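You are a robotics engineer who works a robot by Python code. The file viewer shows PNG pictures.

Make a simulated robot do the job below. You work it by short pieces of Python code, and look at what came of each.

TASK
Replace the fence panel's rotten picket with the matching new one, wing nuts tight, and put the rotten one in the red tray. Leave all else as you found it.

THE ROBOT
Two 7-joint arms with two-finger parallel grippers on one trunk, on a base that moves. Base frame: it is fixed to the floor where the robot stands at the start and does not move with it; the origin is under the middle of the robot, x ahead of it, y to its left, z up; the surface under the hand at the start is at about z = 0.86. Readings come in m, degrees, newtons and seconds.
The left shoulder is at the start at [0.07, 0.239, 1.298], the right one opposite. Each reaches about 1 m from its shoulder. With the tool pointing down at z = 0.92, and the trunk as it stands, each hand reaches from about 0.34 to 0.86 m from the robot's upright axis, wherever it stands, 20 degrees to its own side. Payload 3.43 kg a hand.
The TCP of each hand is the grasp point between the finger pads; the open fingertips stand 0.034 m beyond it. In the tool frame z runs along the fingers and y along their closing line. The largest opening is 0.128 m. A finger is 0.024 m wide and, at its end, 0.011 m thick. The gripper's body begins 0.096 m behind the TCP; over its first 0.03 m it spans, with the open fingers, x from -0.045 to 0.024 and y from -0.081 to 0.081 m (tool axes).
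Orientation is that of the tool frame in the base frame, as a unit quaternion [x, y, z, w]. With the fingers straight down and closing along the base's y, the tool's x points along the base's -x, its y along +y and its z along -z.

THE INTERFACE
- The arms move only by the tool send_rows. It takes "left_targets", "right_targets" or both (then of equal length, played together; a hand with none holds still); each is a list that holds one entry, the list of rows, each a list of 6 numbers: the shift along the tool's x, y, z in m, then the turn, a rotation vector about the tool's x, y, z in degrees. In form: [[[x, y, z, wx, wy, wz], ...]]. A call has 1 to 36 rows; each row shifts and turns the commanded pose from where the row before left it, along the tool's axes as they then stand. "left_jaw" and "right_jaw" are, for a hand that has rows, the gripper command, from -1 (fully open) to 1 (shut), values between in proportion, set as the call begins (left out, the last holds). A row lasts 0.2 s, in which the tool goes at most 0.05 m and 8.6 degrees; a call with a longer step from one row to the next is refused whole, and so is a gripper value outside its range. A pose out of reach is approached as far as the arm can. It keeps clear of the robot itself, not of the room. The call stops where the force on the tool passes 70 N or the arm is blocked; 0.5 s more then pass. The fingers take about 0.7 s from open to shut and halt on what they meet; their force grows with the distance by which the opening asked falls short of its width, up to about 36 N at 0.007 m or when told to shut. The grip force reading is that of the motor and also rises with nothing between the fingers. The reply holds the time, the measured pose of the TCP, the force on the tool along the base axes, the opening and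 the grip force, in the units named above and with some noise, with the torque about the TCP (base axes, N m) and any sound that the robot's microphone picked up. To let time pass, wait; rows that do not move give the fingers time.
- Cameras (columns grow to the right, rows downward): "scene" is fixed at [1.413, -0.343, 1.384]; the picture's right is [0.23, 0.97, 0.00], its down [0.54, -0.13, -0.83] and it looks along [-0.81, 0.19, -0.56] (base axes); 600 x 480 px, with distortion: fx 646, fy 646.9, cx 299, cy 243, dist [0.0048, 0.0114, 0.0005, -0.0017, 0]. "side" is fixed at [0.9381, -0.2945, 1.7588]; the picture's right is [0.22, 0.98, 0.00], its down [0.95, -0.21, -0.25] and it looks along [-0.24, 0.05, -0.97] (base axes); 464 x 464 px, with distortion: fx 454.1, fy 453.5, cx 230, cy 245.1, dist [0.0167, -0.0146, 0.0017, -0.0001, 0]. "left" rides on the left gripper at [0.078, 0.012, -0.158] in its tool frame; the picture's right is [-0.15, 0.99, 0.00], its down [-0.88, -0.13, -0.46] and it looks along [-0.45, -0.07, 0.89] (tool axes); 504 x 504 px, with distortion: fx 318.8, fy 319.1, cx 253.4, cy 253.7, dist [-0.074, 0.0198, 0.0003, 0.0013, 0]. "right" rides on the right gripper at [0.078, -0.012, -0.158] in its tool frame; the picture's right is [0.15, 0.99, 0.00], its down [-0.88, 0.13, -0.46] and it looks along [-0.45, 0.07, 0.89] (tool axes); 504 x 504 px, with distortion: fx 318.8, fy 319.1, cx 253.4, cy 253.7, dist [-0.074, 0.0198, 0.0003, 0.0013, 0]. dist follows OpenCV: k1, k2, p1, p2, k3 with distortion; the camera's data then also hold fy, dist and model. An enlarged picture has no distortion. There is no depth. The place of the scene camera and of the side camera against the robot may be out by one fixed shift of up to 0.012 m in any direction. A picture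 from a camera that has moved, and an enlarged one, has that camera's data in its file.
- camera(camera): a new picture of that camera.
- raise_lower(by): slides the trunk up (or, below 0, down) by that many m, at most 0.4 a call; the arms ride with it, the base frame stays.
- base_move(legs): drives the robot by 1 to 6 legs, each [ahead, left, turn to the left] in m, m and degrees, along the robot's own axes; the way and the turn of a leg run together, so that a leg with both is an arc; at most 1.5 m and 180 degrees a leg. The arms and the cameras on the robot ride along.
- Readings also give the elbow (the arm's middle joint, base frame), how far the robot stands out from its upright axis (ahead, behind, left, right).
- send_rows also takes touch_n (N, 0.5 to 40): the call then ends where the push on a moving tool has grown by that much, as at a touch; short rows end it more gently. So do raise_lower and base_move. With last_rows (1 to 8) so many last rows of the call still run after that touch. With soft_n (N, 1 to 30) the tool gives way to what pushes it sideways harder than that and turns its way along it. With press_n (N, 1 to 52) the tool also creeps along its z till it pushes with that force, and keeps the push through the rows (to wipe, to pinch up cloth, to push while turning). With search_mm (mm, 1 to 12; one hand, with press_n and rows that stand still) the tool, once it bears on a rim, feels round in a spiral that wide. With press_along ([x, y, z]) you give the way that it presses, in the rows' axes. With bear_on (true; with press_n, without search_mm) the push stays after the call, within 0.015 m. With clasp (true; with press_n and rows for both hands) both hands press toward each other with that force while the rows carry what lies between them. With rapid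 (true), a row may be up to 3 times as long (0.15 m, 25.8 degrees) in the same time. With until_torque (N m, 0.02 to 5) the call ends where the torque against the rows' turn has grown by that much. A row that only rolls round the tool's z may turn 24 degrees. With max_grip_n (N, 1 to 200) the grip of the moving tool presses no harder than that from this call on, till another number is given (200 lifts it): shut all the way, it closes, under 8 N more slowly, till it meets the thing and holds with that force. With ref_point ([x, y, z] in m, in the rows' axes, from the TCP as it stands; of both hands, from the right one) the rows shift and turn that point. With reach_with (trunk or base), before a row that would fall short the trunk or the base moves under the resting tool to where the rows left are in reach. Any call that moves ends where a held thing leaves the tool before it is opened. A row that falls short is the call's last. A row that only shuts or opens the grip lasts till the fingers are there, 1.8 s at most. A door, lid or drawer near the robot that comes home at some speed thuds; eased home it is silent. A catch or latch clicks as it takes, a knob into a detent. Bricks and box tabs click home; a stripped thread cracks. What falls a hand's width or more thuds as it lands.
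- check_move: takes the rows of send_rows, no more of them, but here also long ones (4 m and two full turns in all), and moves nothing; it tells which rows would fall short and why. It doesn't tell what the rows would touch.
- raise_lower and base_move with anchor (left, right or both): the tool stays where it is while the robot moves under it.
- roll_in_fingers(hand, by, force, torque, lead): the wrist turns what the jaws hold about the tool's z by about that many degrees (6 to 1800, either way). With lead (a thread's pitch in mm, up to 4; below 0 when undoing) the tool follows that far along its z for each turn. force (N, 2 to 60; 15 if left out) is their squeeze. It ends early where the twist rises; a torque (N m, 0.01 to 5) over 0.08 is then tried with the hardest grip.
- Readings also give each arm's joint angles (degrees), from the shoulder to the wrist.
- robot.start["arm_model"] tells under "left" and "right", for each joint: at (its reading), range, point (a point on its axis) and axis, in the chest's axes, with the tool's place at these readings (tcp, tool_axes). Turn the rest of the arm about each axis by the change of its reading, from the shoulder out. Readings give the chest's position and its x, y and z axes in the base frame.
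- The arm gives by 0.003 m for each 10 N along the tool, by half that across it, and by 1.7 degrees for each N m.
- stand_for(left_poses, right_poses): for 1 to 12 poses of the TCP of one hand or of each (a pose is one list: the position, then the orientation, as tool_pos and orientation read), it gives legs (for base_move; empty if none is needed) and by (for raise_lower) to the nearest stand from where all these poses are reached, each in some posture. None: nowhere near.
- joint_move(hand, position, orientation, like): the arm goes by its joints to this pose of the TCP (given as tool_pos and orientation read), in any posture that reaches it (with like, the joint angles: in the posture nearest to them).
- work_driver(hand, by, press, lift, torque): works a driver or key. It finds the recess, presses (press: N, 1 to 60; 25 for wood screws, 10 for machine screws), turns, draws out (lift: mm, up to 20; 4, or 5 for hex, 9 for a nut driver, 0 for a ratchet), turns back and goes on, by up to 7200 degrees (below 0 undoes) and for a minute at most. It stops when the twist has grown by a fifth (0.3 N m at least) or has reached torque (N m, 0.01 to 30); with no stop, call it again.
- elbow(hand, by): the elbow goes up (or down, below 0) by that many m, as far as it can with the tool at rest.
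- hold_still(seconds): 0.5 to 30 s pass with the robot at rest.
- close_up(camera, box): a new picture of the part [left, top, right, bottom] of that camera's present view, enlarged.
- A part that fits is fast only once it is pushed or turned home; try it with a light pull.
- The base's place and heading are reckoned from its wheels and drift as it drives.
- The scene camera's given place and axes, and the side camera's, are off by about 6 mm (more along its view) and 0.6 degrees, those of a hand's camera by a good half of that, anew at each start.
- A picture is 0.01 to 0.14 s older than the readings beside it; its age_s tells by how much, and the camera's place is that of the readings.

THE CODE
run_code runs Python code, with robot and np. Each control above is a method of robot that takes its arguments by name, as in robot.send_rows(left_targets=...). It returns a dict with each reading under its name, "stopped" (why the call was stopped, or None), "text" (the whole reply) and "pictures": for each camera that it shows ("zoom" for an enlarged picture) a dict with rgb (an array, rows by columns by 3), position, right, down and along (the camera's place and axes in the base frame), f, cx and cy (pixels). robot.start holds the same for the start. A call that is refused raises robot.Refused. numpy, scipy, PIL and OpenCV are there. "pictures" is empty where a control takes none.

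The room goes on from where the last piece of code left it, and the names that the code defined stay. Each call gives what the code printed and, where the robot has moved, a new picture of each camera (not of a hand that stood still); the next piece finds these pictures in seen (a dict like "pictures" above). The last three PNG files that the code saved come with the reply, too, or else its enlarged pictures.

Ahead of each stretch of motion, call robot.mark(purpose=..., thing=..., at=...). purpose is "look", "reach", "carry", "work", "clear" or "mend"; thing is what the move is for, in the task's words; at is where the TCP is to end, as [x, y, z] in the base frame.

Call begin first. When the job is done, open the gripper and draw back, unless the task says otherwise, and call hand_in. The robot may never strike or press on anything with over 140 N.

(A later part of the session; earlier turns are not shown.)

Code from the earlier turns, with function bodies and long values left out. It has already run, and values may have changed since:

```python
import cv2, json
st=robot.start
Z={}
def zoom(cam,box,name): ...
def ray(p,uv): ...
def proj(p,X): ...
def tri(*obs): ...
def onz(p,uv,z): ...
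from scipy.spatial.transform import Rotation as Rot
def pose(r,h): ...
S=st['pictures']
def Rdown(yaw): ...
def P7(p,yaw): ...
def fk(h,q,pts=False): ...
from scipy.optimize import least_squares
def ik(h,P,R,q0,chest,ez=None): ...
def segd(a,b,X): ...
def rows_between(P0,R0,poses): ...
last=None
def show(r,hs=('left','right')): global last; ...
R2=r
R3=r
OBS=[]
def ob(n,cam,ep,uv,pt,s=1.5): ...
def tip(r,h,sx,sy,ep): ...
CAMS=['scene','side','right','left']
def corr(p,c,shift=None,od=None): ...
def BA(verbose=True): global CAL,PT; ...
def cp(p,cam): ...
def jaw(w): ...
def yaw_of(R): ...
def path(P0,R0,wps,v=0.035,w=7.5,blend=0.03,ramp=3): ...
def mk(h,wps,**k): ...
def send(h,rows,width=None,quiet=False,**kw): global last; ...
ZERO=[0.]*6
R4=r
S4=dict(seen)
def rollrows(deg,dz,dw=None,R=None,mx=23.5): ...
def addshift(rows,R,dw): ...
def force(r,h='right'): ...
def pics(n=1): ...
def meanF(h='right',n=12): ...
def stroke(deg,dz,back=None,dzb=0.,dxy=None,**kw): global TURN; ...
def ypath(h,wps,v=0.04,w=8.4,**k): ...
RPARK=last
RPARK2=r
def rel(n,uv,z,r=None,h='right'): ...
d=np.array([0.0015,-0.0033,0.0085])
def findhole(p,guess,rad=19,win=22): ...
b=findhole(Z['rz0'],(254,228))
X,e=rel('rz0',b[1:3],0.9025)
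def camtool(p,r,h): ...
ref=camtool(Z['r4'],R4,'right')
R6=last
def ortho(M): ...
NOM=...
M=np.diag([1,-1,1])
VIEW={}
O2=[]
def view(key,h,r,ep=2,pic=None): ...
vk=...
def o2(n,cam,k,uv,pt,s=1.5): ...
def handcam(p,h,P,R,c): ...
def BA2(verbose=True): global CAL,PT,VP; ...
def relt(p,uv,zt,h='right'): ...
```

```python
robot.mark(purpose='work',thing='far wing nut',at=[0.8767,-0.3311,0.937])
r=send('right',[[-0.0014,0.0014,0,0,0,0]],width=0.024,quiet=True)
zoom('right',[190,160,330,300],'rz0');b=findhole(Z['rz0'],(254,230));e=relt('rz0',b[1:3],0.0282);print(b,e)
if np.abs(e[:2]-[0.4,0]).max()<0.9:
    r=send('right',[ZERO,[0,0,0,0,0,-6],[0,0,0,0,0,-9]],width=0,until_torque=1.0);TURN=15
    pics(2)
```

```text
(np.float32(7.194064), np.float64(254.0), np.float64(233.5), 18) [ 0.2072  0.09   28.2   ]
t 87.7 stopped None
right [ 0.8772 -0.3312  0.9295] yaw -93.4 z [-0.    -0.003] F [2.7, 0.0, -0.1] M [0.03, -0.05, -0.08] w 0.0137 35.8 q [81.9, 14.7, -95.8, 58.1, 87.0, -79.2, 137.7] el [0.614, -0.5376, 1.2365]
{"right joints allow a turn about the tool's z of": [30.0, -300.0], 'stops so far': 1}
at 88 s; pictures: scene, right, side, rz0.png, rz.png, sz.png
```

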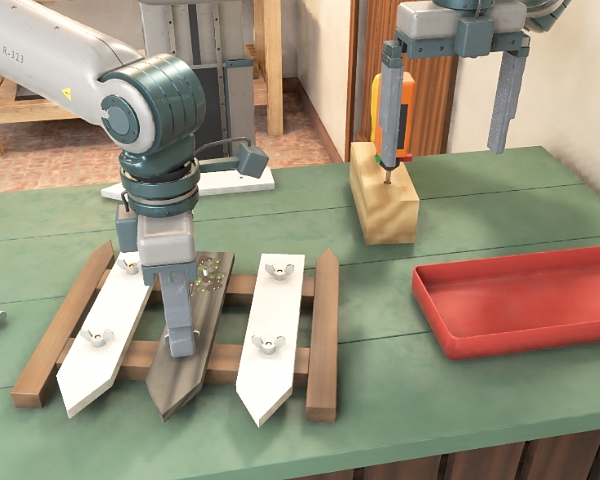

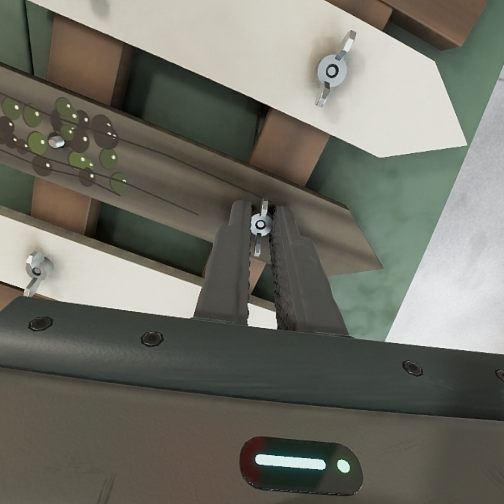

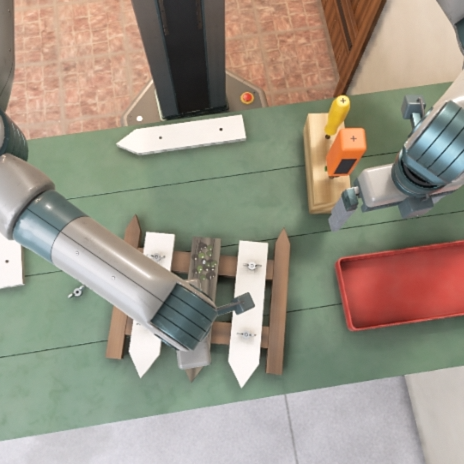

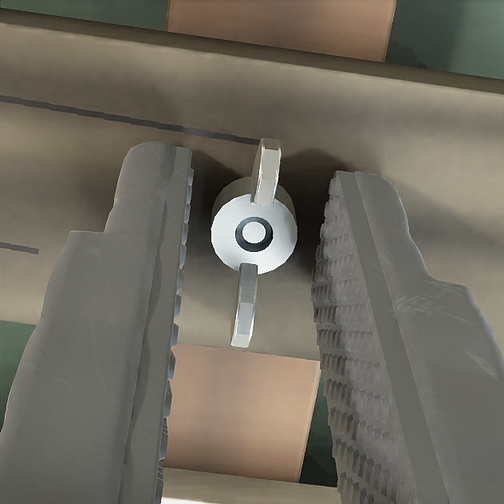

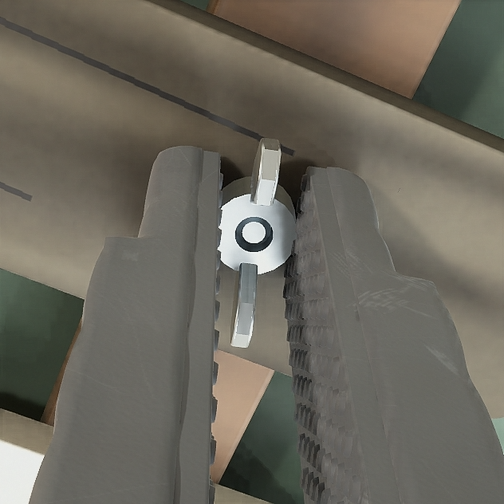

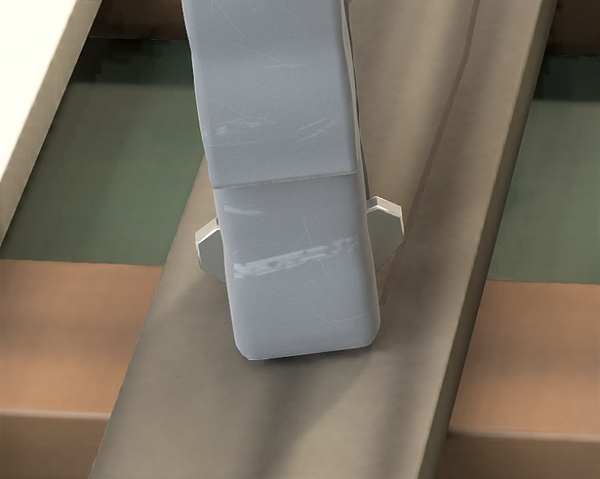

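```python
r=send('right',rollrows(-270,-0.0013)+[ZERO,ZERO]);TURN=285
prev=0.0013
for i in range(6):
    dz=0.0016 if i<4 else 0.0025
    zt=0.9303+TURN/360*0.001
    dzb=float(np.clip(0.5*(zt-last['right_tool_pos'][2])-(prev-0.00075)*0.7,-0.002,0.001))
    r=stroke(-270,dz,dzb=dzb);prev=dz
    w=r['right_grip_width']
    if r['stopped'] or not (abs(w-0.035)<0.001 or abs(w-0.0138)<0.001) or np.abs(force(r)).max()>8: break
    if i>=4 and force(r)[2]>-0.9: break
pics(2)
```

```text
t 90.9 stopped None
right [ 0.8778 -0.3298  0.9305] yaw 176.8 z [ 0.002 -0.006] F [1.8, -0.6, -0.3] M [0.02, -0.03, -0.02] w 0.0137 36.5 q [82.7, 14.6, -97.7, 58.2, 88.6, -78.1, -132.5] el [0.6092, -0.5347, 1.2411]
{'left_mean force': [-0.16, -0.63, 0.09], 'right_mean force': [0.78, 0.13, -0.25], "right joints allow a turn about the tool's z of": [300.0, -30.0], 'stops so far': 1}
turn 555 t 94.6/98.3 open [0.8755, -0.3305, 0.9316] end [0.8779, -0.3322, 0.9314] F [-0.96 -0.12 -1.33] M [-0.01, -0.04, -0.04] w 0.0349 j7 137.1 -132.6 el 1.2416 {}
turn 825 t 102.2/105.9 open [0.8775, -0.3319, 0.9338] end [0.8775, -0.3313, 0.9351] F [-1.03 -1.47 -2.36] M [-0.02, 0.01, -0.07] w 0.0138 j7 136.9 -132.7 el 1.2423 {}
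turn 1095 t 109.6/113.3 open [0.8756, -0.3301, 0.9325] end [0.8787, -0.3319, 0.9328] F [ 2.39 -0.08 -0.71] M [0.04, -0.07, -0.03] w 0.0348 j7 136.8 -132.8 el 1.2411 {}
turn 1365 t 116.9/120.6 open [0.8767, -0.3314, 0.9326] end [0.8773, -0.331, 0.9345] F [ 2.18  0.37 -0.3 ] M [0.06, -0.07, -0.01] w 0.0139 j7 137.2 -132.8 el 1.2413 {}
turn 1635 t 124.3/128.0 open [0.8766, -0.3307, 0.9346] end [0.8772, -0.3304, 0.9342] F [ 0.58 -0.32 -4.09] M [0.0, -0.05, -0.02] w 0.0348 j7 137.1 -132.6 el 1.2455 {}
turn 1905 t 131.7/135.4 open [0.8774, -0.3309, 0.9344] end [0.8767, -0.3323, 0.9372] F [-3.07  0.52 -0.33] M [0.03, 0.09, 0.0] w 0.0139 j7 136.9 -133.4 el 1.2474 {}
at 135 s; pictures: scene, right, side, rz.png, sz.png
```

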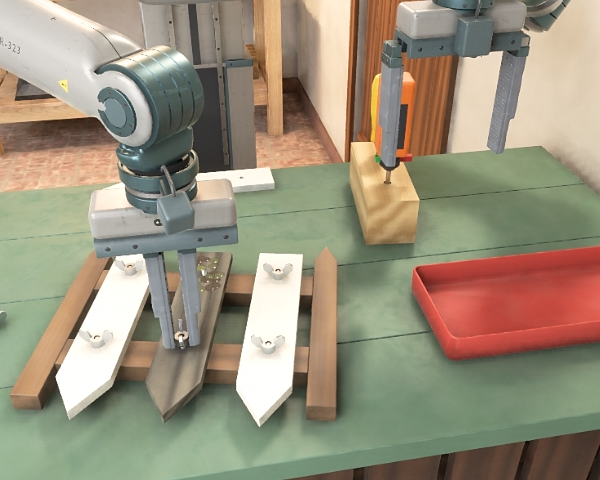

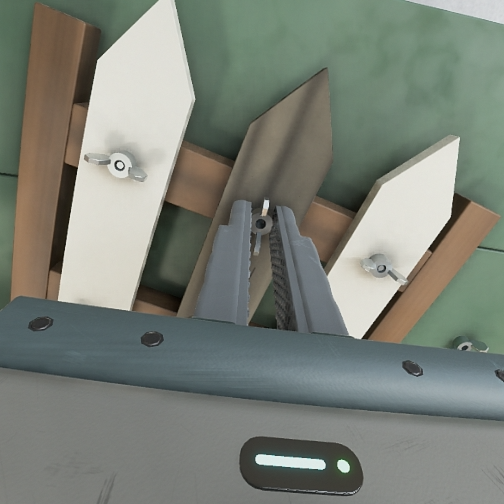

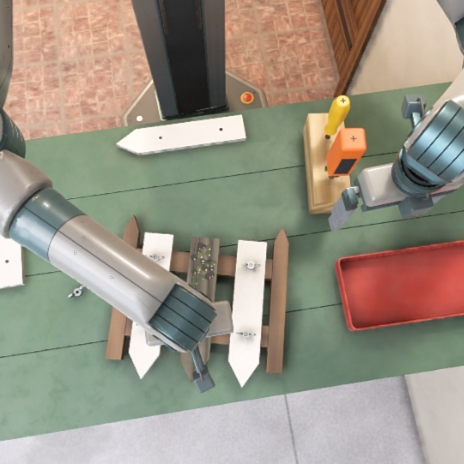

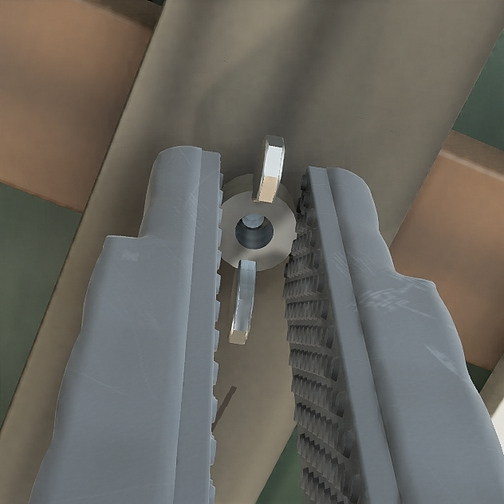

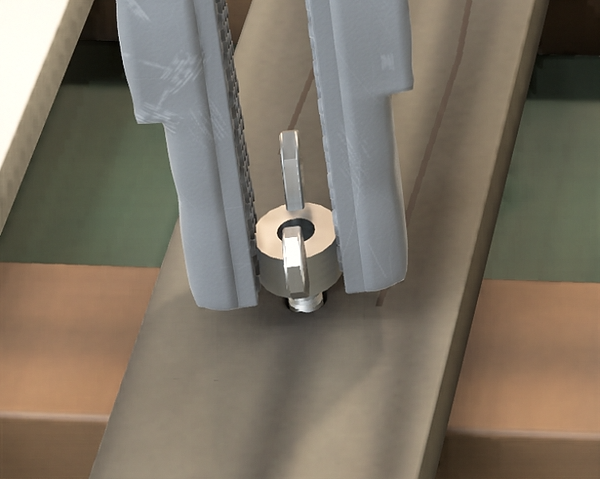

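```python
Z['n2held']=Z['rz'];RN2=last
robot.mark(purpose='carry',thing='far wing nut',at=[0.85,-0.6,1.02])
r=send('right',[[0,0,-0.002,0,0,0],[0,0,-0.004,0,0,0]],touch_n=3.5)
if not r['stopped'] and r['right_force'][2]>-1.5:
    P,R=pose(last,'right')
    rows=ypath('right',[(P+[0,0,0.05],0),([0.85,-0.6,1.02],-15)])
    c=robot.check_move(right_targets=[rows])['text'];print(c)
    if c.startswith('every'): r=send('right',rows)
zoom('side',[130,230,290,390],'d7');zoom('scene',[110,240,290,430],'s7');zoom('left',[214,110,504,400],'l7')
```

```text
t 136.5 stopped None
right [ 0.8758 -0.3304  0.9422] yaw 177.0 z [-0.002 -0.002] F [0.9, 0.0, -1.1] M [-0.03, -0.03, 0.04] w 0.0139 36.1 q [83.6, 14.9, -97.4, 58.6, 89.1, -79.1, -132.7] el [0.6116, -0.5377, 1.2475]
{"right joints allow a turn about the tool's z of": [300.0, -30.0], 'stops so far': 1}
every row is in reach
t 139.7 stopped None
right [ 0.8526 -0.6012  1.022 ] yaw 161.9 z [-0.003 -0.004] F [1.2, -0.3, -0.6] M [0.02, -0.03, 0.01] w 0.0139 36.6 q [90.1, 41.8, -96.5, 68.7, 92.2, -84.1, -135.0] el [0.5341, -0.7197, 1.2959]
{"right joints allow a turn about the tool's z of": [310.0, -30.0], 'stops so far': 1}
at 140 s; pictures: scene, right, side, d7.png, s7.png, l7.png
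```

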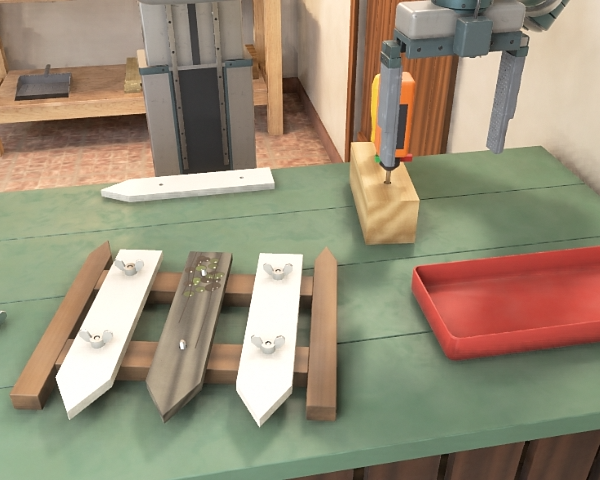

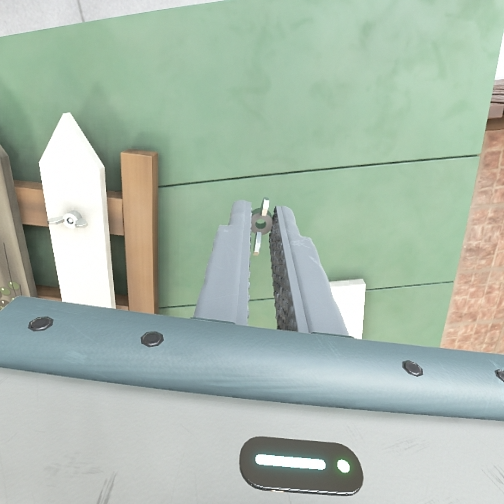

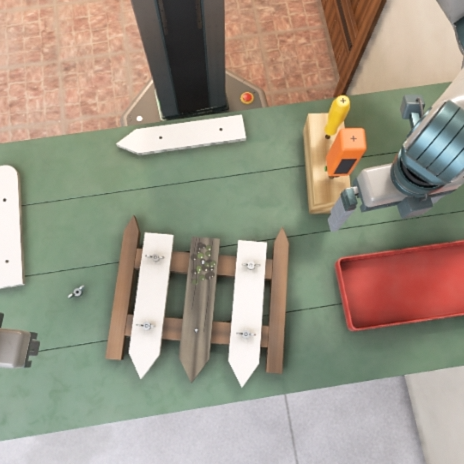

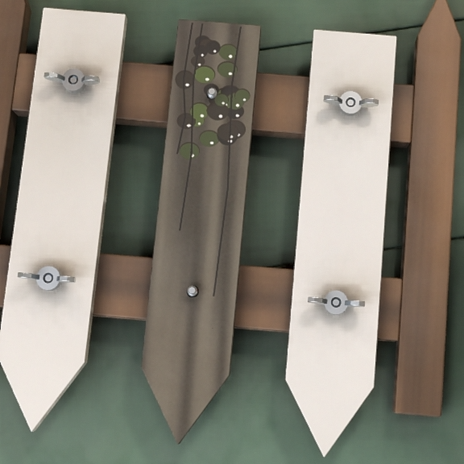

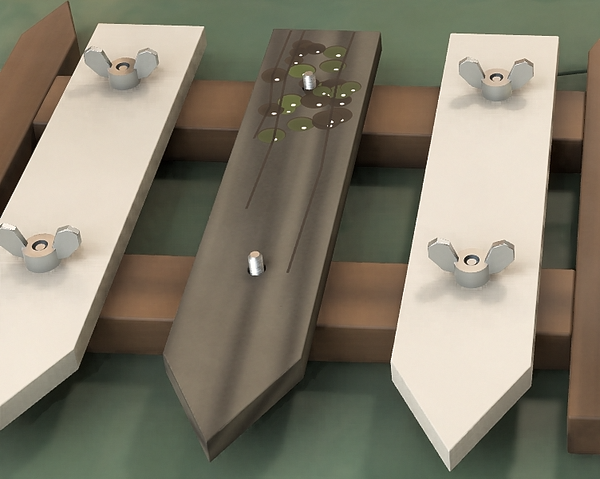

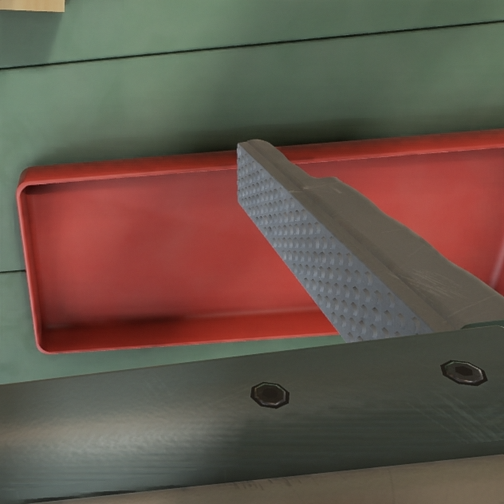

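```python
def hc(n,h,P,R): return handcam(Z[n] if isinstance(n,str) else n,h,P,R,CAL['C'][h])
d7,s7=cp('d7','side'),cp('s7','scene')
ST1=tri((d7,(211,93)),(s7,(307.5,74)));ST2=tri((d7,(192,292)),(s7,(254.5,254.5)));print(ST1,ST2)
ST1,ST2=ST1[0],ST2[0];dd=ST2-ST1;print(np.linalg.norm(dd),np.degrees(np.arctan2(dd[1],dd[0])))
print('tip',tri((d7,(178,443)),(s7,(209,441))),'corners',tri((d7,(179,19)),(s7,(273,29))),tri((d7,(260,25)),(s7,(381,32))))
l7=hc('l7','left',*VP['l2']);l0=hc(S['left'],'left',*VP['l0']);lw=hc('left_wall','left',*VP['l0'])
print('tray corners',tri((cp('side_tray','side'),(82,171)),(cp('scene_tray','scene'),(46,141)),(l7,(21,186))),tri((cp('side_tray','side'),(124,385)),(cp('scene_tray','scene'),(160,351)),(l7,(41,351))))
for z in(0.895,):
    print(onz(l7,(20,200),z),onz(l7,(37,340),z),onz(l7,(200,169),z),onz(l7,(500,146),z),onz(l7,(300,336),z),onz(lw,(413,445),z),onz(lw,(414,470),z))
print('end wall foot',onz(l7,(492,280),0.864))
```

```text
(array([ 0.7544, -0.2936,  0.9029]), [0.1, 0.1]) (array([ 0.8785, -0.3311,  0.9032]), [0.1, 0.1])
0.12964239275792466 -16.81353932042611
tip (array([ 0.967 , -0.358 ,  0.8932]), [0.3, 0.3]) corners (array([ 0.6976, -0.305 ,  0.8936]), [0.4, 0.4]) (array([ 0.7132, -0.2518,  0.8931]), [0.2, 0.2])
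tray corners (array([ 0.8039, -0.0341,  0.8945]), [1.8, 0.5, 1.5]) (array([ 0.9366, -0.0446,  0.8949]), [1.5, 1.0, 0.9])
[ 0.8119 -0.0371  0.895 ] [ 0.9248 -0.0455  0.895 ] [0.8079 0.0802 0.895 ] [0.8205 0.2666 0.895 ] [0.9506 0.1504 0.895 ] [0.8326 0.3182 0.895 ] [0.8523 0.322  0.895 ]
end wall foot [0.9435 0.309  0.864 ]
at 140 s; pictures: none, as the robot has not moved
```

```python
ch=np.array(last['chest position']);YP=-16.8;dirp=dd/np.linalg.norm(dd);G=ST1+0.07*dirp
q0=np.array(last['left_joint angles']);tops=[np.array([0.65,-0.012,1.095]),np.array([0.563,0.002,1.065])]
q1,e,pts=ik('left',np.array([G[0],G[1],1.02]),Rdown(YP),np.array([90,-6,-110,52,96,-75,39.]),ch,1.33);print(G,q1,e)
for t in np.linspace(0,1,9):
    p,R_,pts=fk('left',q0+(q1-q0)*t,True);pts=pts+ch
    print((p+ch).round(3),R_[:,2].round(2),pts[3].round(3),[round(float(min(segd(pts[1],pts[3],x),segd(pts[3],pts[5],x))),3) for x in tops])
```

```text
[ 0.8214 -0.3138  0.9031] [  95.7   -6.3 -112.    53.8  108.6  -75.7   39.8] 0.0
[0.761 0.002 1.064] [ 0.01  0.   -1.  ] [0.546 0.226 1.163] [0.184, 0.214]
[ 0.766 -0.059  1.05 ] [-0.05 -0.04 -1.  ] [0.568 0.191 1.177] [0.161, 0.198]
[ 0.767 -0.115  1.039] [-0.1  -0.05 -0.99] [0.587 0.156 1.195] [0.147, 0.189]
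[ 0.767 -0.164  1.028] [-0.14 -0.06 -0.99] [0.603 0.12  1.214] [0.143, 0.188]
[ 0.768 -0.206  1.02 ] [-0.16 -0.05 -0.99] [0.613 0.084 1.236] [0.148, 0.193]
[ 0.772 -0.241  1.013] [-0.16 -0.04 -0.99] [0.62  0.048 1.259] [0.161, 0.203]
[ 0.782 -0.27   1.01 ] [-0.13 -0.02 -0.99] [0.622 0.012 1.283] [0.182, 0.22]
[ 0.798 -0.294  1.011] [-0.08 -0.01 -1.  ] [ 0.62  -0.023  1.306] [0.209, 0.241]
[ 0.821 -0.314  1.02 ] [-0.  0. -1.] [ 0.615 -0.057  1.33 ] [0.238, 0.264]
at 140 s; pictures: none, as the robot has not moved
```

```python
robot.mark(purpose='reach',thing='rotten picket',at=[float(G[0]),float(G[1]),0.918])
r=robot.joint_move(hand='left',position=[float(G[0]),float(G[1]),1.02],orientation=P7([0,0,0],YP)[3:],like=q1.tolist())
show(r);R8=r
zoom('left',[110,100,380,370],'l8');zoom('scene',[100,180,300,340],'s8')
```

```text
t 143.2 stopped None
left [ 0.8221 -0.313   1.0182] yaw -17.0 z [-0.004 -0.001] F [-0.4, 0.9, -0.4] M [0.02, -0.01, -0.02] w 0.128 0.0 q [94.6, -4.6, -107.5, 56.2, 104.0, -77.7, 41.5] el [0.6171, -0.0452, 1.3219]
right [ 0.8526 -0.6014  1.0218] yaw 161.9 z [-0.005 -0.003] F [-0.1, -0.3, -0.3] M [0.0, 0.01, -0.03] w 0.0139 36.2 q [90.0, 41.8, -96.2, 68.9, 92.0, -84.2, -134.9] el [0.5351, -0.7201, 1.2965]
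{'stops so far': 1}
at 143 s; pictures: scene, left, side, l8.png, s8.png
```

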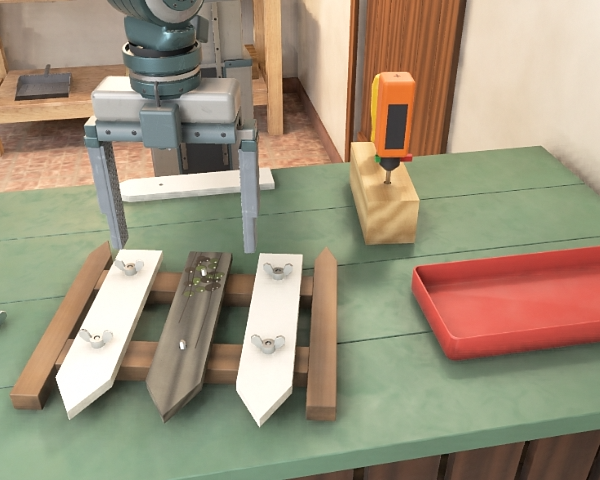

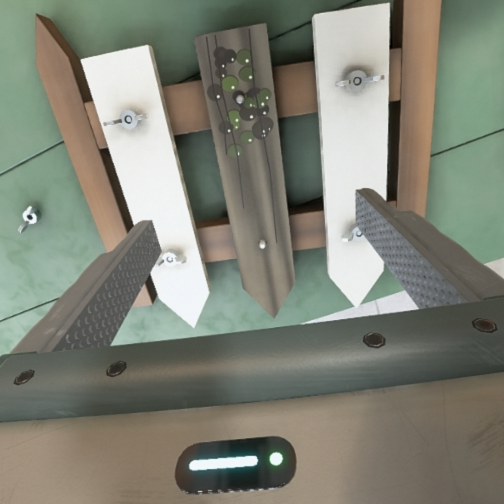

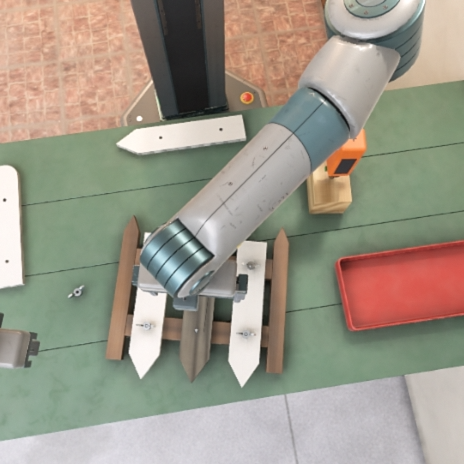

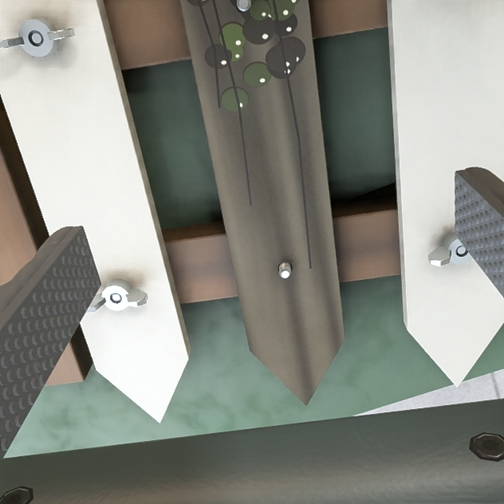

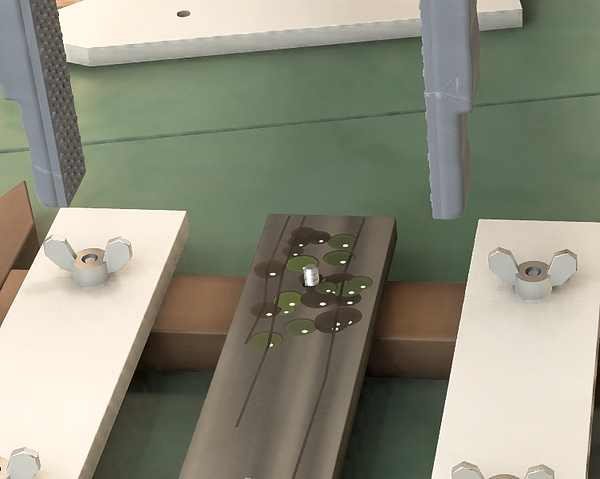

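```python
S8=dict(seen)
zoom('left',[110,195,194,279],'l8_fl');zoom('left',[325,165,409,249],'l8_fr');zoom('left',[70,0,400,330],'l8b')
```

```text
at 143 s; pictures: l8_fl.png, l8_fr.png, l8b.png
```

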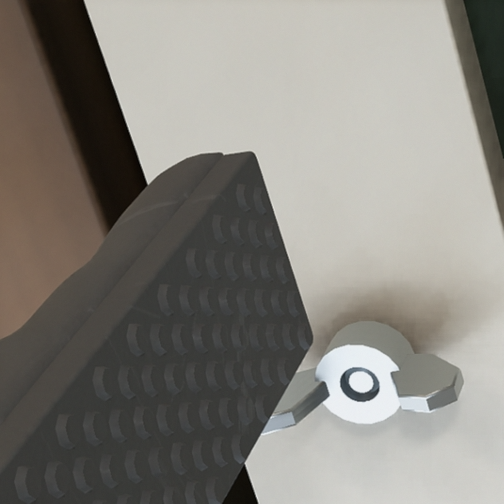

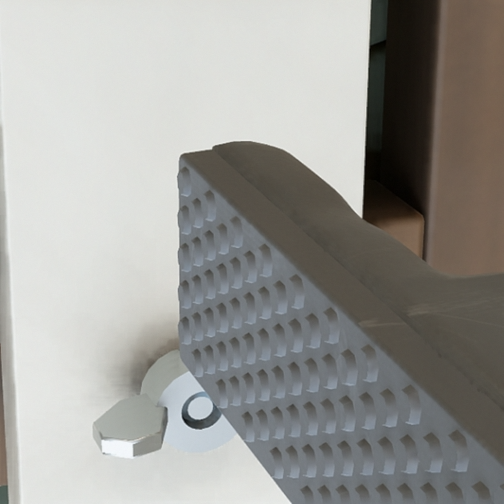

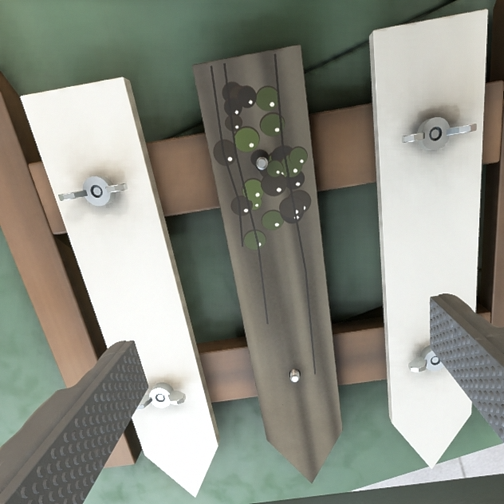

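```python
view('l8','left',R8,2,Z['l8'])
for n,uv,sx,sy in (('l8_fl',(255,152),1,-1),('l8_fl',(314,340),-1,-1),('l8_fr',(180,154),1,1),('l8_fr',(180,358),-1,1)): o2(n,'left','l8',uv,('l8',sx,sy,.128),3)
o2('s8','scene',None,(66,208),('l8',-1,-1,.128));o2('s8','scene',None,(433,219),('l8',-1,1,.128))
for pt,a,b,c in (('s1',(211,93),(307.5,74),('l8b',(261.5,163.5))),('s2',(192,292),(254.5,254.5),('l8',(285.5,273))),
  ('A1',(73,80),(122.5,66),('l8',(36,38))),('A2',(47.5,278),(39.5,245),('l8_fl',(360.5,384))),('B1',(350.5,102),(497,77),('l8b',(436,132.5))),('B2',(336.5,302),(472,259),('l8_fr',(200.5,410))),
  ('Rt',(178,443),(209,441),('l8',(306.5,405))),('RcL',(179,19),(273,29),('l8b',(193,66))),('RcR',(260,25),(381,32),('l8b',(300.5,45)))):
    o2('d7','side',None,a,pt,1);o2('s7','scene',None,b,pt,1);o2(c[0],'left','l8',c[1],pt,1.2)
BA2()
P,R=VP['l8'];print(P,yaw_of(R));print([R.T@(PT[n]-P) for n in('s1','s2')])
```

```text
scene [-0.6  1.7 10.6] [0.33 0.33 0.37]
side [ 4.2  3.5 -2.3] [-0.11  0.11 -0.16]
right [-2.7  3.5  2.9] [ 0.01 -0.27 -0.25]
left [-1.9  2.4  1.8] [-0.23  0.18  0.24]
sh [ 0.0019  0.007  -0.0082] od [-0.0002  0.0031  0.0005] tp [ 0.001 -0.   ]
A1 [ 0.7259 -0.3808  0.903 ]
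A2 [ 0.85   -0.419   0.9028]
B1 [ 0.7792 -0.2049  0.9025]
B2 [ 0.9036 -0.2432  0.903 ]
RcL [ 0.6977 -0.3051  0.8937]
RcR [ 0.7134 -0.2519  0.8932]
Rt [ 0.9671 -0.358   0.8933]
a1 [ 0.7243 -0.3786  0.9024]
a2 [ 0.8478 -0.4187  0.9025]
acL [ 0.6685 -0.3894  0.8937]
acR [ 0.6857 -0.3362  0.8937]
b1 [ 0.7805 -0.2034  0.9028]
b2 [ 0.9047 -0.2438  0.9028]
bcL [ 0.7254 -0.2148  0.8934]
bcR [ 0.742  -0.1617  0.8935]
h1 [ 0.4705 -0.1983  0.872 ]
h2 [ 0.4625 -0.3279  0.8718]
n1 [ 0.7526 -0.2911  0.9027]
n2 [ 0.8764 -0.3311  0.9022]
nb1 [ 0.4461 -0.1471  0.8721]
nb2 [ 0.5009 -0.1503  0.8715]
ntip [ 0.4565 -0.422   0.8715]
rcL [ 0.6972 -0.302   0.8934]
rcR [ 0.7141 -0.2494  0.8936]
s1 [ 0.7531 -0.2936  0.9017]
s2 [ 0.8772 -0.3311  0.9016]
res right [379. 299.] ('r4', -1, 1, 0.0474) [-2.   0.9]
[ 0.8213 -0.3139  1.0191] -16.996259187865274
[array([ 0.0708, -0.0002,  0.1175]), array([-0.0588,  0.0002,  0.1173])]
at 143 s; pictures: none, as the robot has not moved
```

```python
def straight(d,v=0.03,ramp=2):
    d=np.array(d,float);L=max(np.linalg.norm(d[:3])/v,1e-6);n=1
    while True:
        pr=np.array([min(1,(i+1)/(ramp+.5),(n-i)/(ramp+1)) for i in range(n)])
        if pr.sum()>=L:break
        n+=1
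    d=np.concatenate([d,np.zeros(6-len(d))])
    return [list(map(float,d*a)) for a in pr/pr.sum()]
r=send('left',straight([0,0,0.101],0.025),width=0.074);R9=r
zoom('left',[140,70,400,330],'l9')
if not r['stopped']:
    r=send('left',[ZERO,ZERO,ZERO],width=0);R10=r
    zoom('left',[198,75,282,159],'l10a');zoom('left',[226,255,310,339],'l10b')
```

```text
t 145.0 stopped None
left [ 0.8199 -0.3134  0.919 ] yaw -17.0 z [-0.006 -0.001] F [-1.2, 0.8, 0.6] M [0.0, -0.02, 0.03] w 0.0738 0.0 q [85.8, -6.7, -110.5, 50.7, 99.8, -71.9, 39.6] el [0.6108, -0.0627, 1.2585]
{"left joints allow a turn about the tool's z of": [210.0, -130.0], 'stops so far': 1}
t 145.9 stopped None
left [ 0.82   -0.3138  0.9188] yaw -16.9 z [-0.002  0.   ] F [-1.4, 0.6, -0.6] M [-0.01, -0.03, 0.01] w 0.055 36.3 q [85.8, -6.8, -110.5, 50.8, 99.6, -71.8, 39.8] el [0.6088, -0.0606, 1.2575]
{'left_mean force': [0.28, 0.04, 0.37], 'right_mean force': [-0.12, -0.05, 0.1], "left joints allow a turn about the tool's z of": [210.0, -130.0], 'stops so far': 1}
at 146 s; pictures: scene, left, side, l9.png, l10a.png, l10b.png
```

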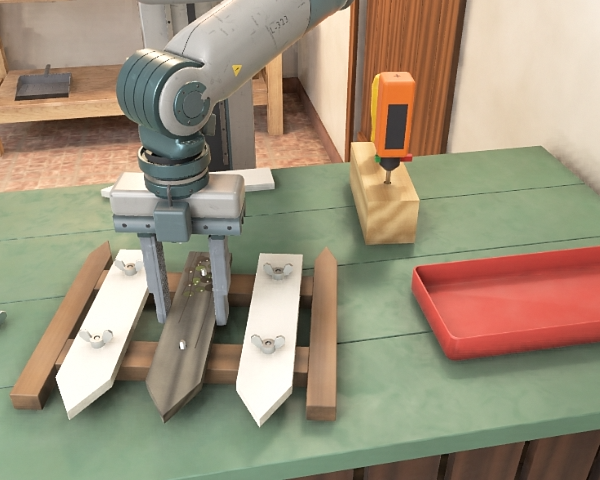

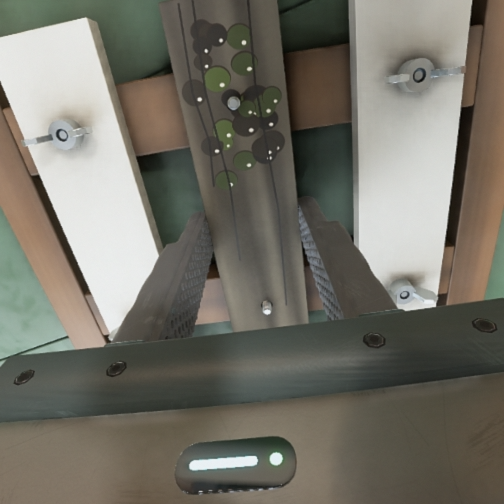

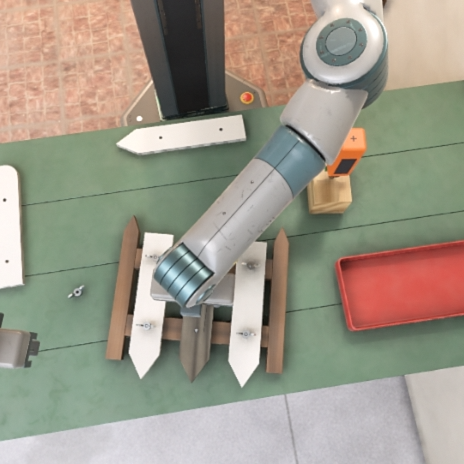

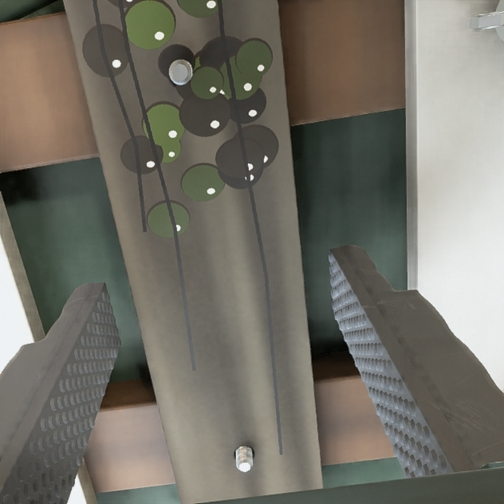

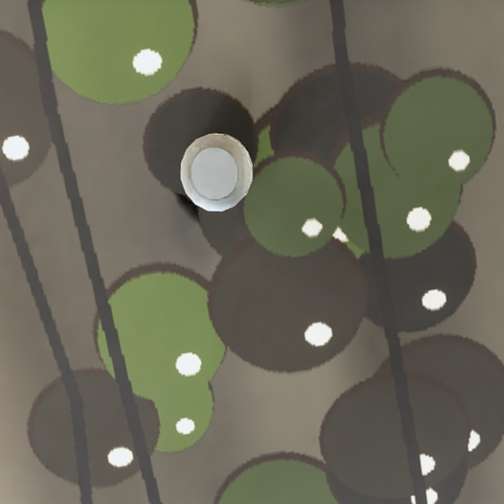

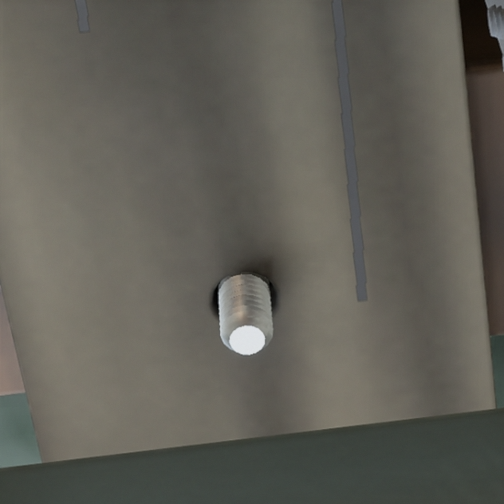

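```python
robot.mark(purpose='carry',thing='rotten picket',at=[0.882,0.155,0.9])
r=send('left',straight([0,0,-0.026],0.005,1)+[ZERO,ZERO],touch_n=5);R11=r
zoom('left',[198,75,282,159],'l11a');zoom('left',[226,255,310,339],'l11b');zoom('scene',[110,220,290,410],'s11')
```

```text
t 147.9 stopped None
left [ 0.8212 -0.3142  0.9444] yaw -16.9 z [-0.006  0.003] F [0.3, 0.2, -0.5] M [0.01, 0.0, -0.02] w 0.055 36.1 q [87.9, -6.0, -109.1, 52.6, 99.9, -73.7, 40.5] el [0.6143, -0.0538, 1.2727]
{'left_mean force': [-0.02, 0.2, -0.41], 'right_mean force': [0.02, 0.12, -0.64], "left joints allow a turn about the tool's z of": [210.0, -130.0], 'stops so far': 1}
at 148 s; pictures: scene, left, side, l11a.png, l11b.png, s11.png
```

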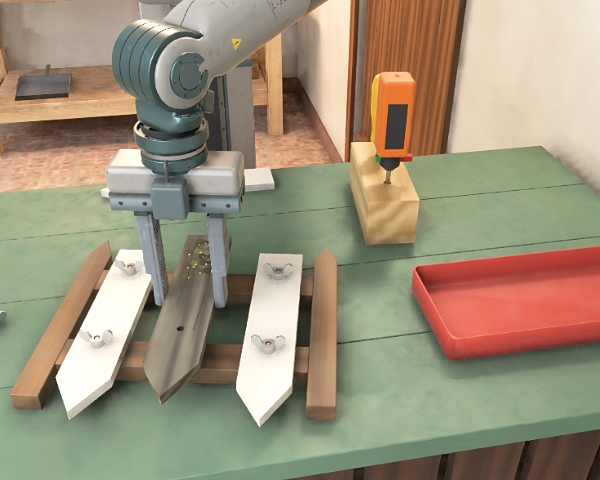

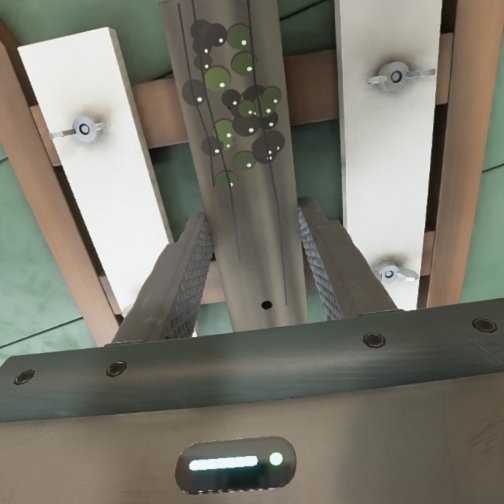

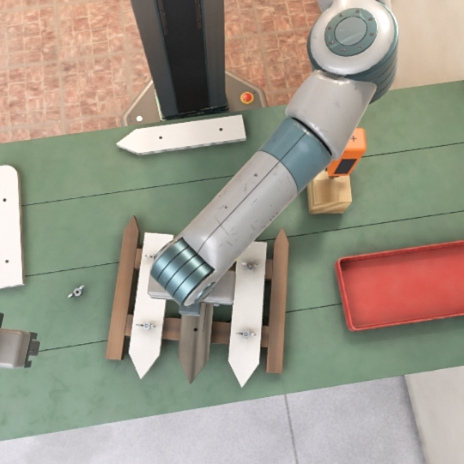

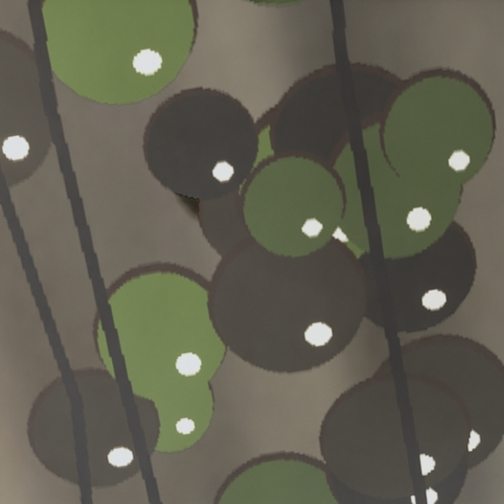

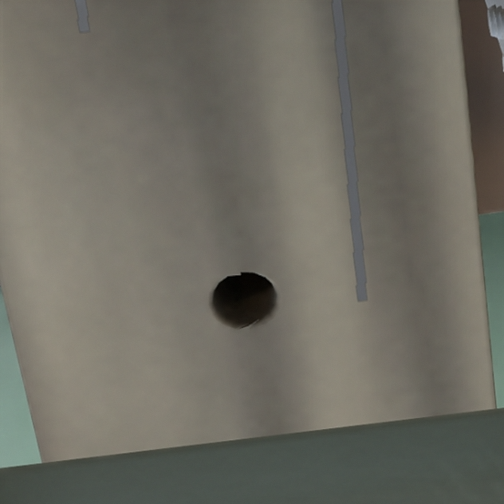

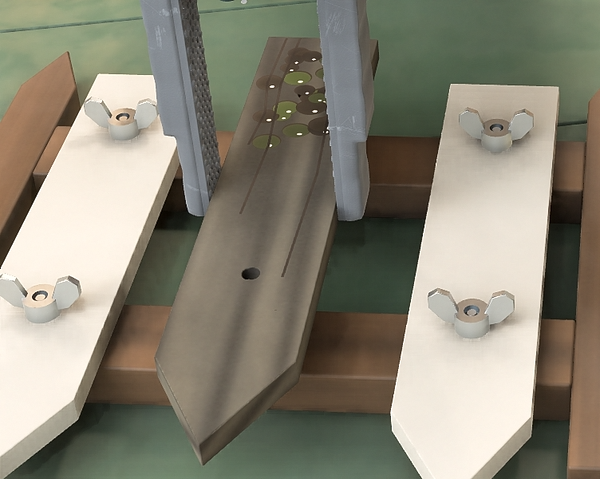

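```python
S11=dict(seen)
P,R=pose(last,'left');TR=np.array([0.882,0.155])
rows=ypath('left',[(P+[0,0,0.055],0),([TR[0],TR[1],0.995],-77.4),([TR[0],TR[1],0.925],0,0.025)],v=0.045)
c=robot.check_move(left_targets=[rows])['text'];print(len(rows),c)
if c.startswith('every'):
    r=send('left',rows)
```

```text
17 every row is in reach
t 152.6 stopped None
left [0.8807 0.1555 0.9244] yaw -94.0 z [-0.001  0.001] F [0.8, -0.1, -1.1] M [-0.01, -0.02, -0.02] w 0.055 36.1 q [86.1, 34.4, -107.0, 55.4, 98.3, -72.3, -73.8] el [0.5595, 0.236, 1.2632]
{"left joints allow a turn about the tool's z of": [90.0, -250.0], 'stops so far': 1}
at 153 s; pictures: scene, left, side
```

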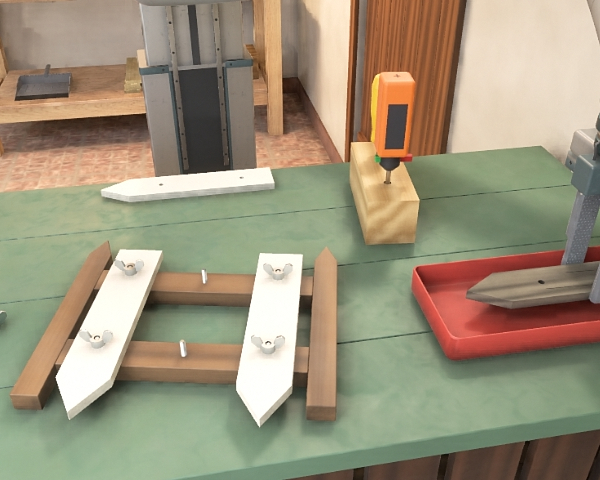

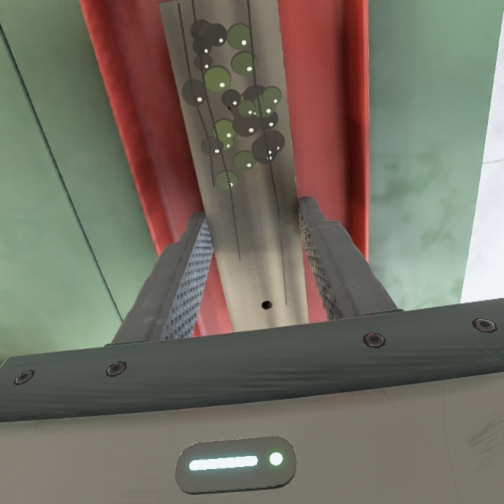

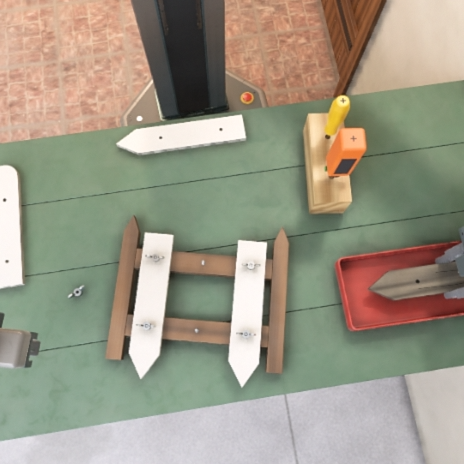

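```python
r=send('left',[[0,0,0.005,0,0,0]]*4+[[0,0,0.0015,0,0,0]]*7,touch_n=3)
if r['stopped'] and r['left_tool_pos'][2]<0.906:
    robot.mark(purpose='clear',thing='rotten picket',at=[0.882,0.155,0.99])
    r=send('left',[ZERO],width=0.075)
zoom('side',[160,245,260,345],'d12');zoom('scene',[135,258,265,362],'s12');zoom('side',[110,65,255,210],'d12n')
hd=(PT['h2']-PT['h1']);hd[2]=0;hd/=np.linalg.norm(hd);YN=float(np.degrees(np.arctan2(hd[1],hd[0])));GN=PT['h1']+0.07*hd;print(GN,YN)
q0,e,pts=ik('left',np.array([0.882,0.155,1.0]),Rdown(-94),np.array(last['left_joint angles']),ch,1.31)
q1,e,pts=ik('left',np.array([GN[0],GN[1],0.99]),Rdown(YN),np.array([99,-5,-129,124,73,-52,38.]),ch,1.40);print(q0,q1,e)
for t in np.linspace(0,1,13):
    p,R_,pts=fk('left',q0+(q1-q0)*t,True);pts=pts+ch
    print((p+ch).round(3),R_[:,2].round(2),round(yaw_of(R_)),pts[3].round(3),[round(float(min(segd(pts[1],pts[3],x),segd(pts[3],pts[5],x))),3) for x in tops],[round(float(segd(pts[5],p+ch,x)),3) for x in tops])
```

```text
t 155.3 stopped stopped in row 11 (left hand): the force on the tool changed by as much as was asked; the commanded pose now lies on the row's line, as far along as the tool got
left [0.8828 0.1556 0.8993] yaw -93.9 z [0.001 0.001] F [-0.6, -0.1, 0.4] M [0.0, -0.03, 0.01] w 0.055 36.2 q [83.5, 33.2, -106.1, 52.8, 97.5, -70.8, -74.9] el [0.5668, 0.2269, 1.2471]
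{"left joints allow a turn about the tool's z of": [90.0, -250.0], 'stops so far': 1, 'stopped in row 11 (left hand)': "the force on the tool changed by as much as was asked; the commanded pose now lies on the row's line, as far along as the tool got"}
t 156.1 stopped None
left [0.8828 0.1559 0.9007] yaw -93.9 z [-0.001  0.001] F [0.1, 0.8, 0.0] M [-0.01, 0.02, -0.01] w 0.0751 0.1 q [83.5, 33.3, -106.1, 52.8, 97.5, -70.9, -74.9] el [0.5668, 0.2269, 1.2471]
{'left_mean force': [0.32, -0.11, 0.81], 'right_mean force': [0.11, 0.09, -0.03], "left joints allow a turn about the tool's z of": [90.0, -250.0], 'stops so far': 1}
[ 0.4662 -0.2681  0.872 ] -93.54222988848842
[  93.4   34.7 -110.7   57.1  102.9  -76.1  -73.7] [ 105.6   -1.  -116.9  127.8   86.5  -59.2   32.4] 0.0
[0.882 0.155 1.   ] [ 0. -0. -1.] -94 [0.563 0.239 1.31 ] [0.283, 0.316] [0.286, 0.354]
[0.879 0.091 1.002] [ 0.02  0.01 -1.  ] -94 [0.573 0.22  1.317] [0.255, 0.305] [0.249, 0.327]
[0.868 0.029 1.004] [ 0.03  0.01 -1.  ] -94 [0.583 0.2   1.324] [0.23, 0.29] [0.218, 0.304]
[ 0.849 -0.029  1.005] [ 0.05  0.01 -1.  ] -94 [0.591 0.18  1.332] [0.212, 0.278] [0.196, 0.285]
[ 0.823 -0.083  1.006] [ 0.06  0.01 -1.  ] -94 [0.598 0.159 1.34 ] [0.2, 0.268] [0.183, 0.271]
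[ 0.792 -0.132  1.005] [ 0.07  0.   -1.  ] -94 [0.603 0.138 1.348] [0.196, 0.262] [0.181, 0.261]
[ 0.754 -0.175  1.005] [ 0.07 -0.   -1.  ] -94 [0.608 0.116 1.356] [0.199, 0.259] [0.189, 0.257]
[ 0.712 -0.211  1.003] [ 0.07 -0.01 -1.  ] -94 [0.611 0.094 1.364] [0.208, 0.259] [0.205, 0.256]
[ 0.665 -0.239  1.001] [ 0.07 -0.01 -1.  ] -94 [0.613 0.072 1.371] [0.22, 0.262] [0.226, 0.259]
[ 0.617 -0.259  0.998] [ 0.06 -0.02 -1.  ] -94 [0.614 0.05  1.379] [0.233, 0.266] [0.248, 0.264]
[ 0.566 -0.27   0.995] [ 0.05 -0.02 -1.  ] -94 [0.613 0.028 1.386] [0.248, 0.273] [0.271, 0.271]
[ 0.516 -0.273  0.992] [ 0.02 -0.01 -1.  ] -94 [0.612 0.006 1.394] [0.262, 0.28] [0.294, 0.279]
[ 0.466 -0.268  0.99 ] [ 0.  0. -1.] -94 [ 0.609 -0.016  1.4  ] [0.276, 0.288] [0.315, 0.287]
at 156 s; pictures: scene, left, side, d12.png, s12.png, d12n.png
```

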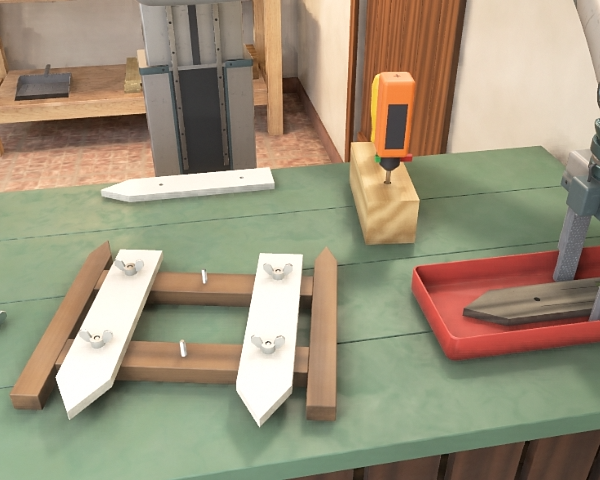

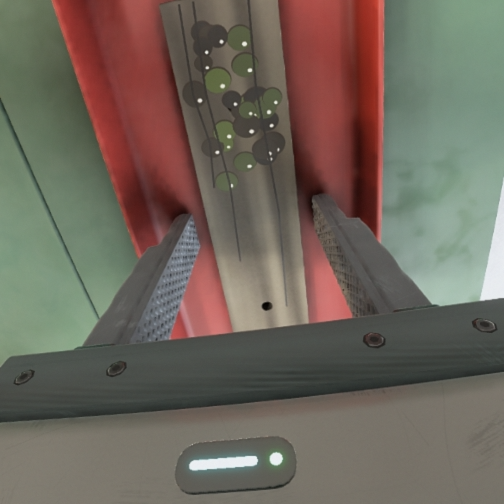

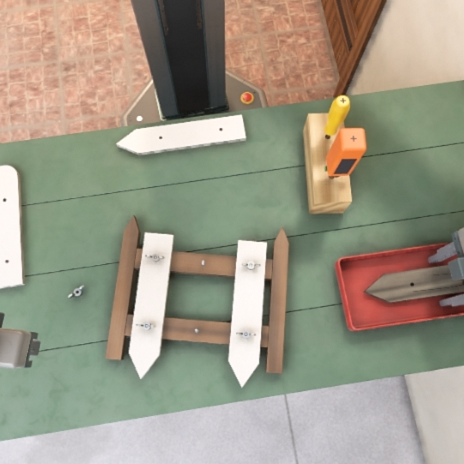

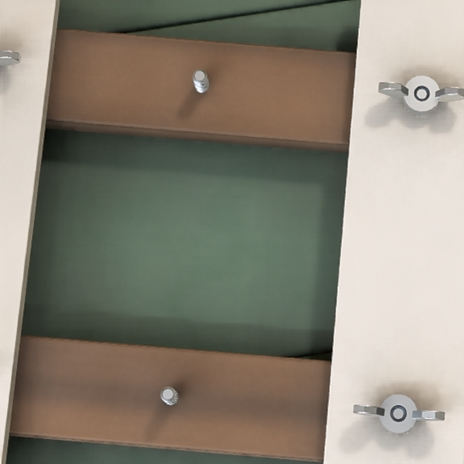

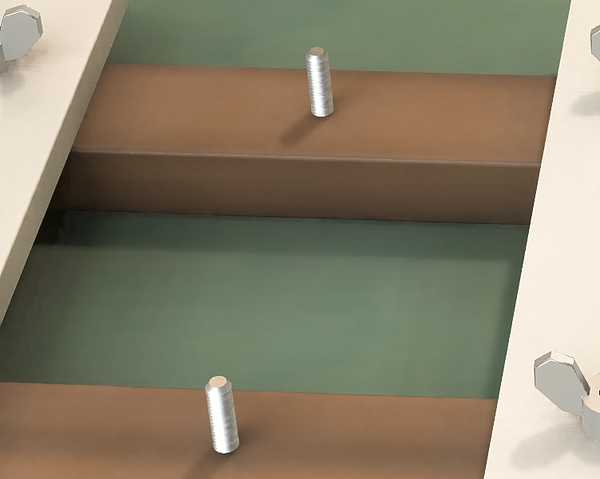

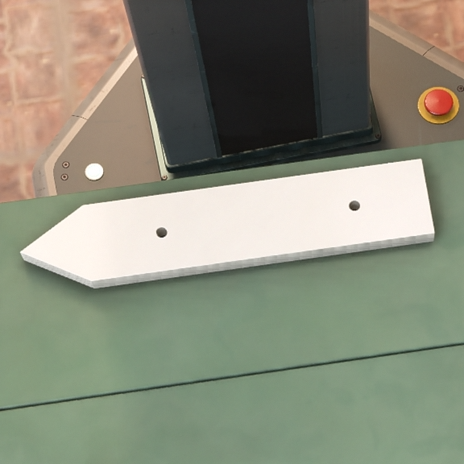

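```python
P,R=pose(last,'left')
robot.mark(purpose='reach',thing='matching new picket',at=[float(GN[0]),float(GN[1]),0.897])
rows=ypath('left',[(P+[0,0,0.1],0,0.035),([0.85,-0.07,1.0],0),([0.73,-0.22,1.0],0)],v=0.045)
r=send('left',rows)
if not r['stopped']:
    r=robot.joint_move(hand='left',position=[float(GN[0]),float(GN[1]),0.98],orientation=P7([0,0,0],YN)[3:],like=q1.tolist());show(r,('left',));R13=r
zoom('left',[120,20,400,300],'l13')
```

```text
t 160.1 stopped None
left [ 0.7261 -0.22    1.001 ] yaw -93.9 z [-0.001  0.004] F [-0.3, 0.3, 0.1] M [-0.02, 0.0, 0.0] w 0.0751 0.0 q [95.1, 13.7, -106.4, 92.0, 94.4, -74.8, -16.9] el [0.6153, 0.0885, 1.3259]
{"left joints allow a turn about the tool's z of": [150.0, -190.0], 'stops so far': 1}
t 162.2 stopped None
left [ 0.4665 -0.2677  0.98  ] yaw -93.6 z [ 0.001 -0.001] F [0.6, -0.2, -0.9] M [0.01, 0.02, 0.02] w 0.0751 0.0 q [104.0, -0.6, -116.5, 128.7, 84.1, -60.7, 33.8] el [0.6109, -0.0131, 1.3879]
{'stops so far': 1}
at 162 s; pictures: scene, left, side, l13.png
```

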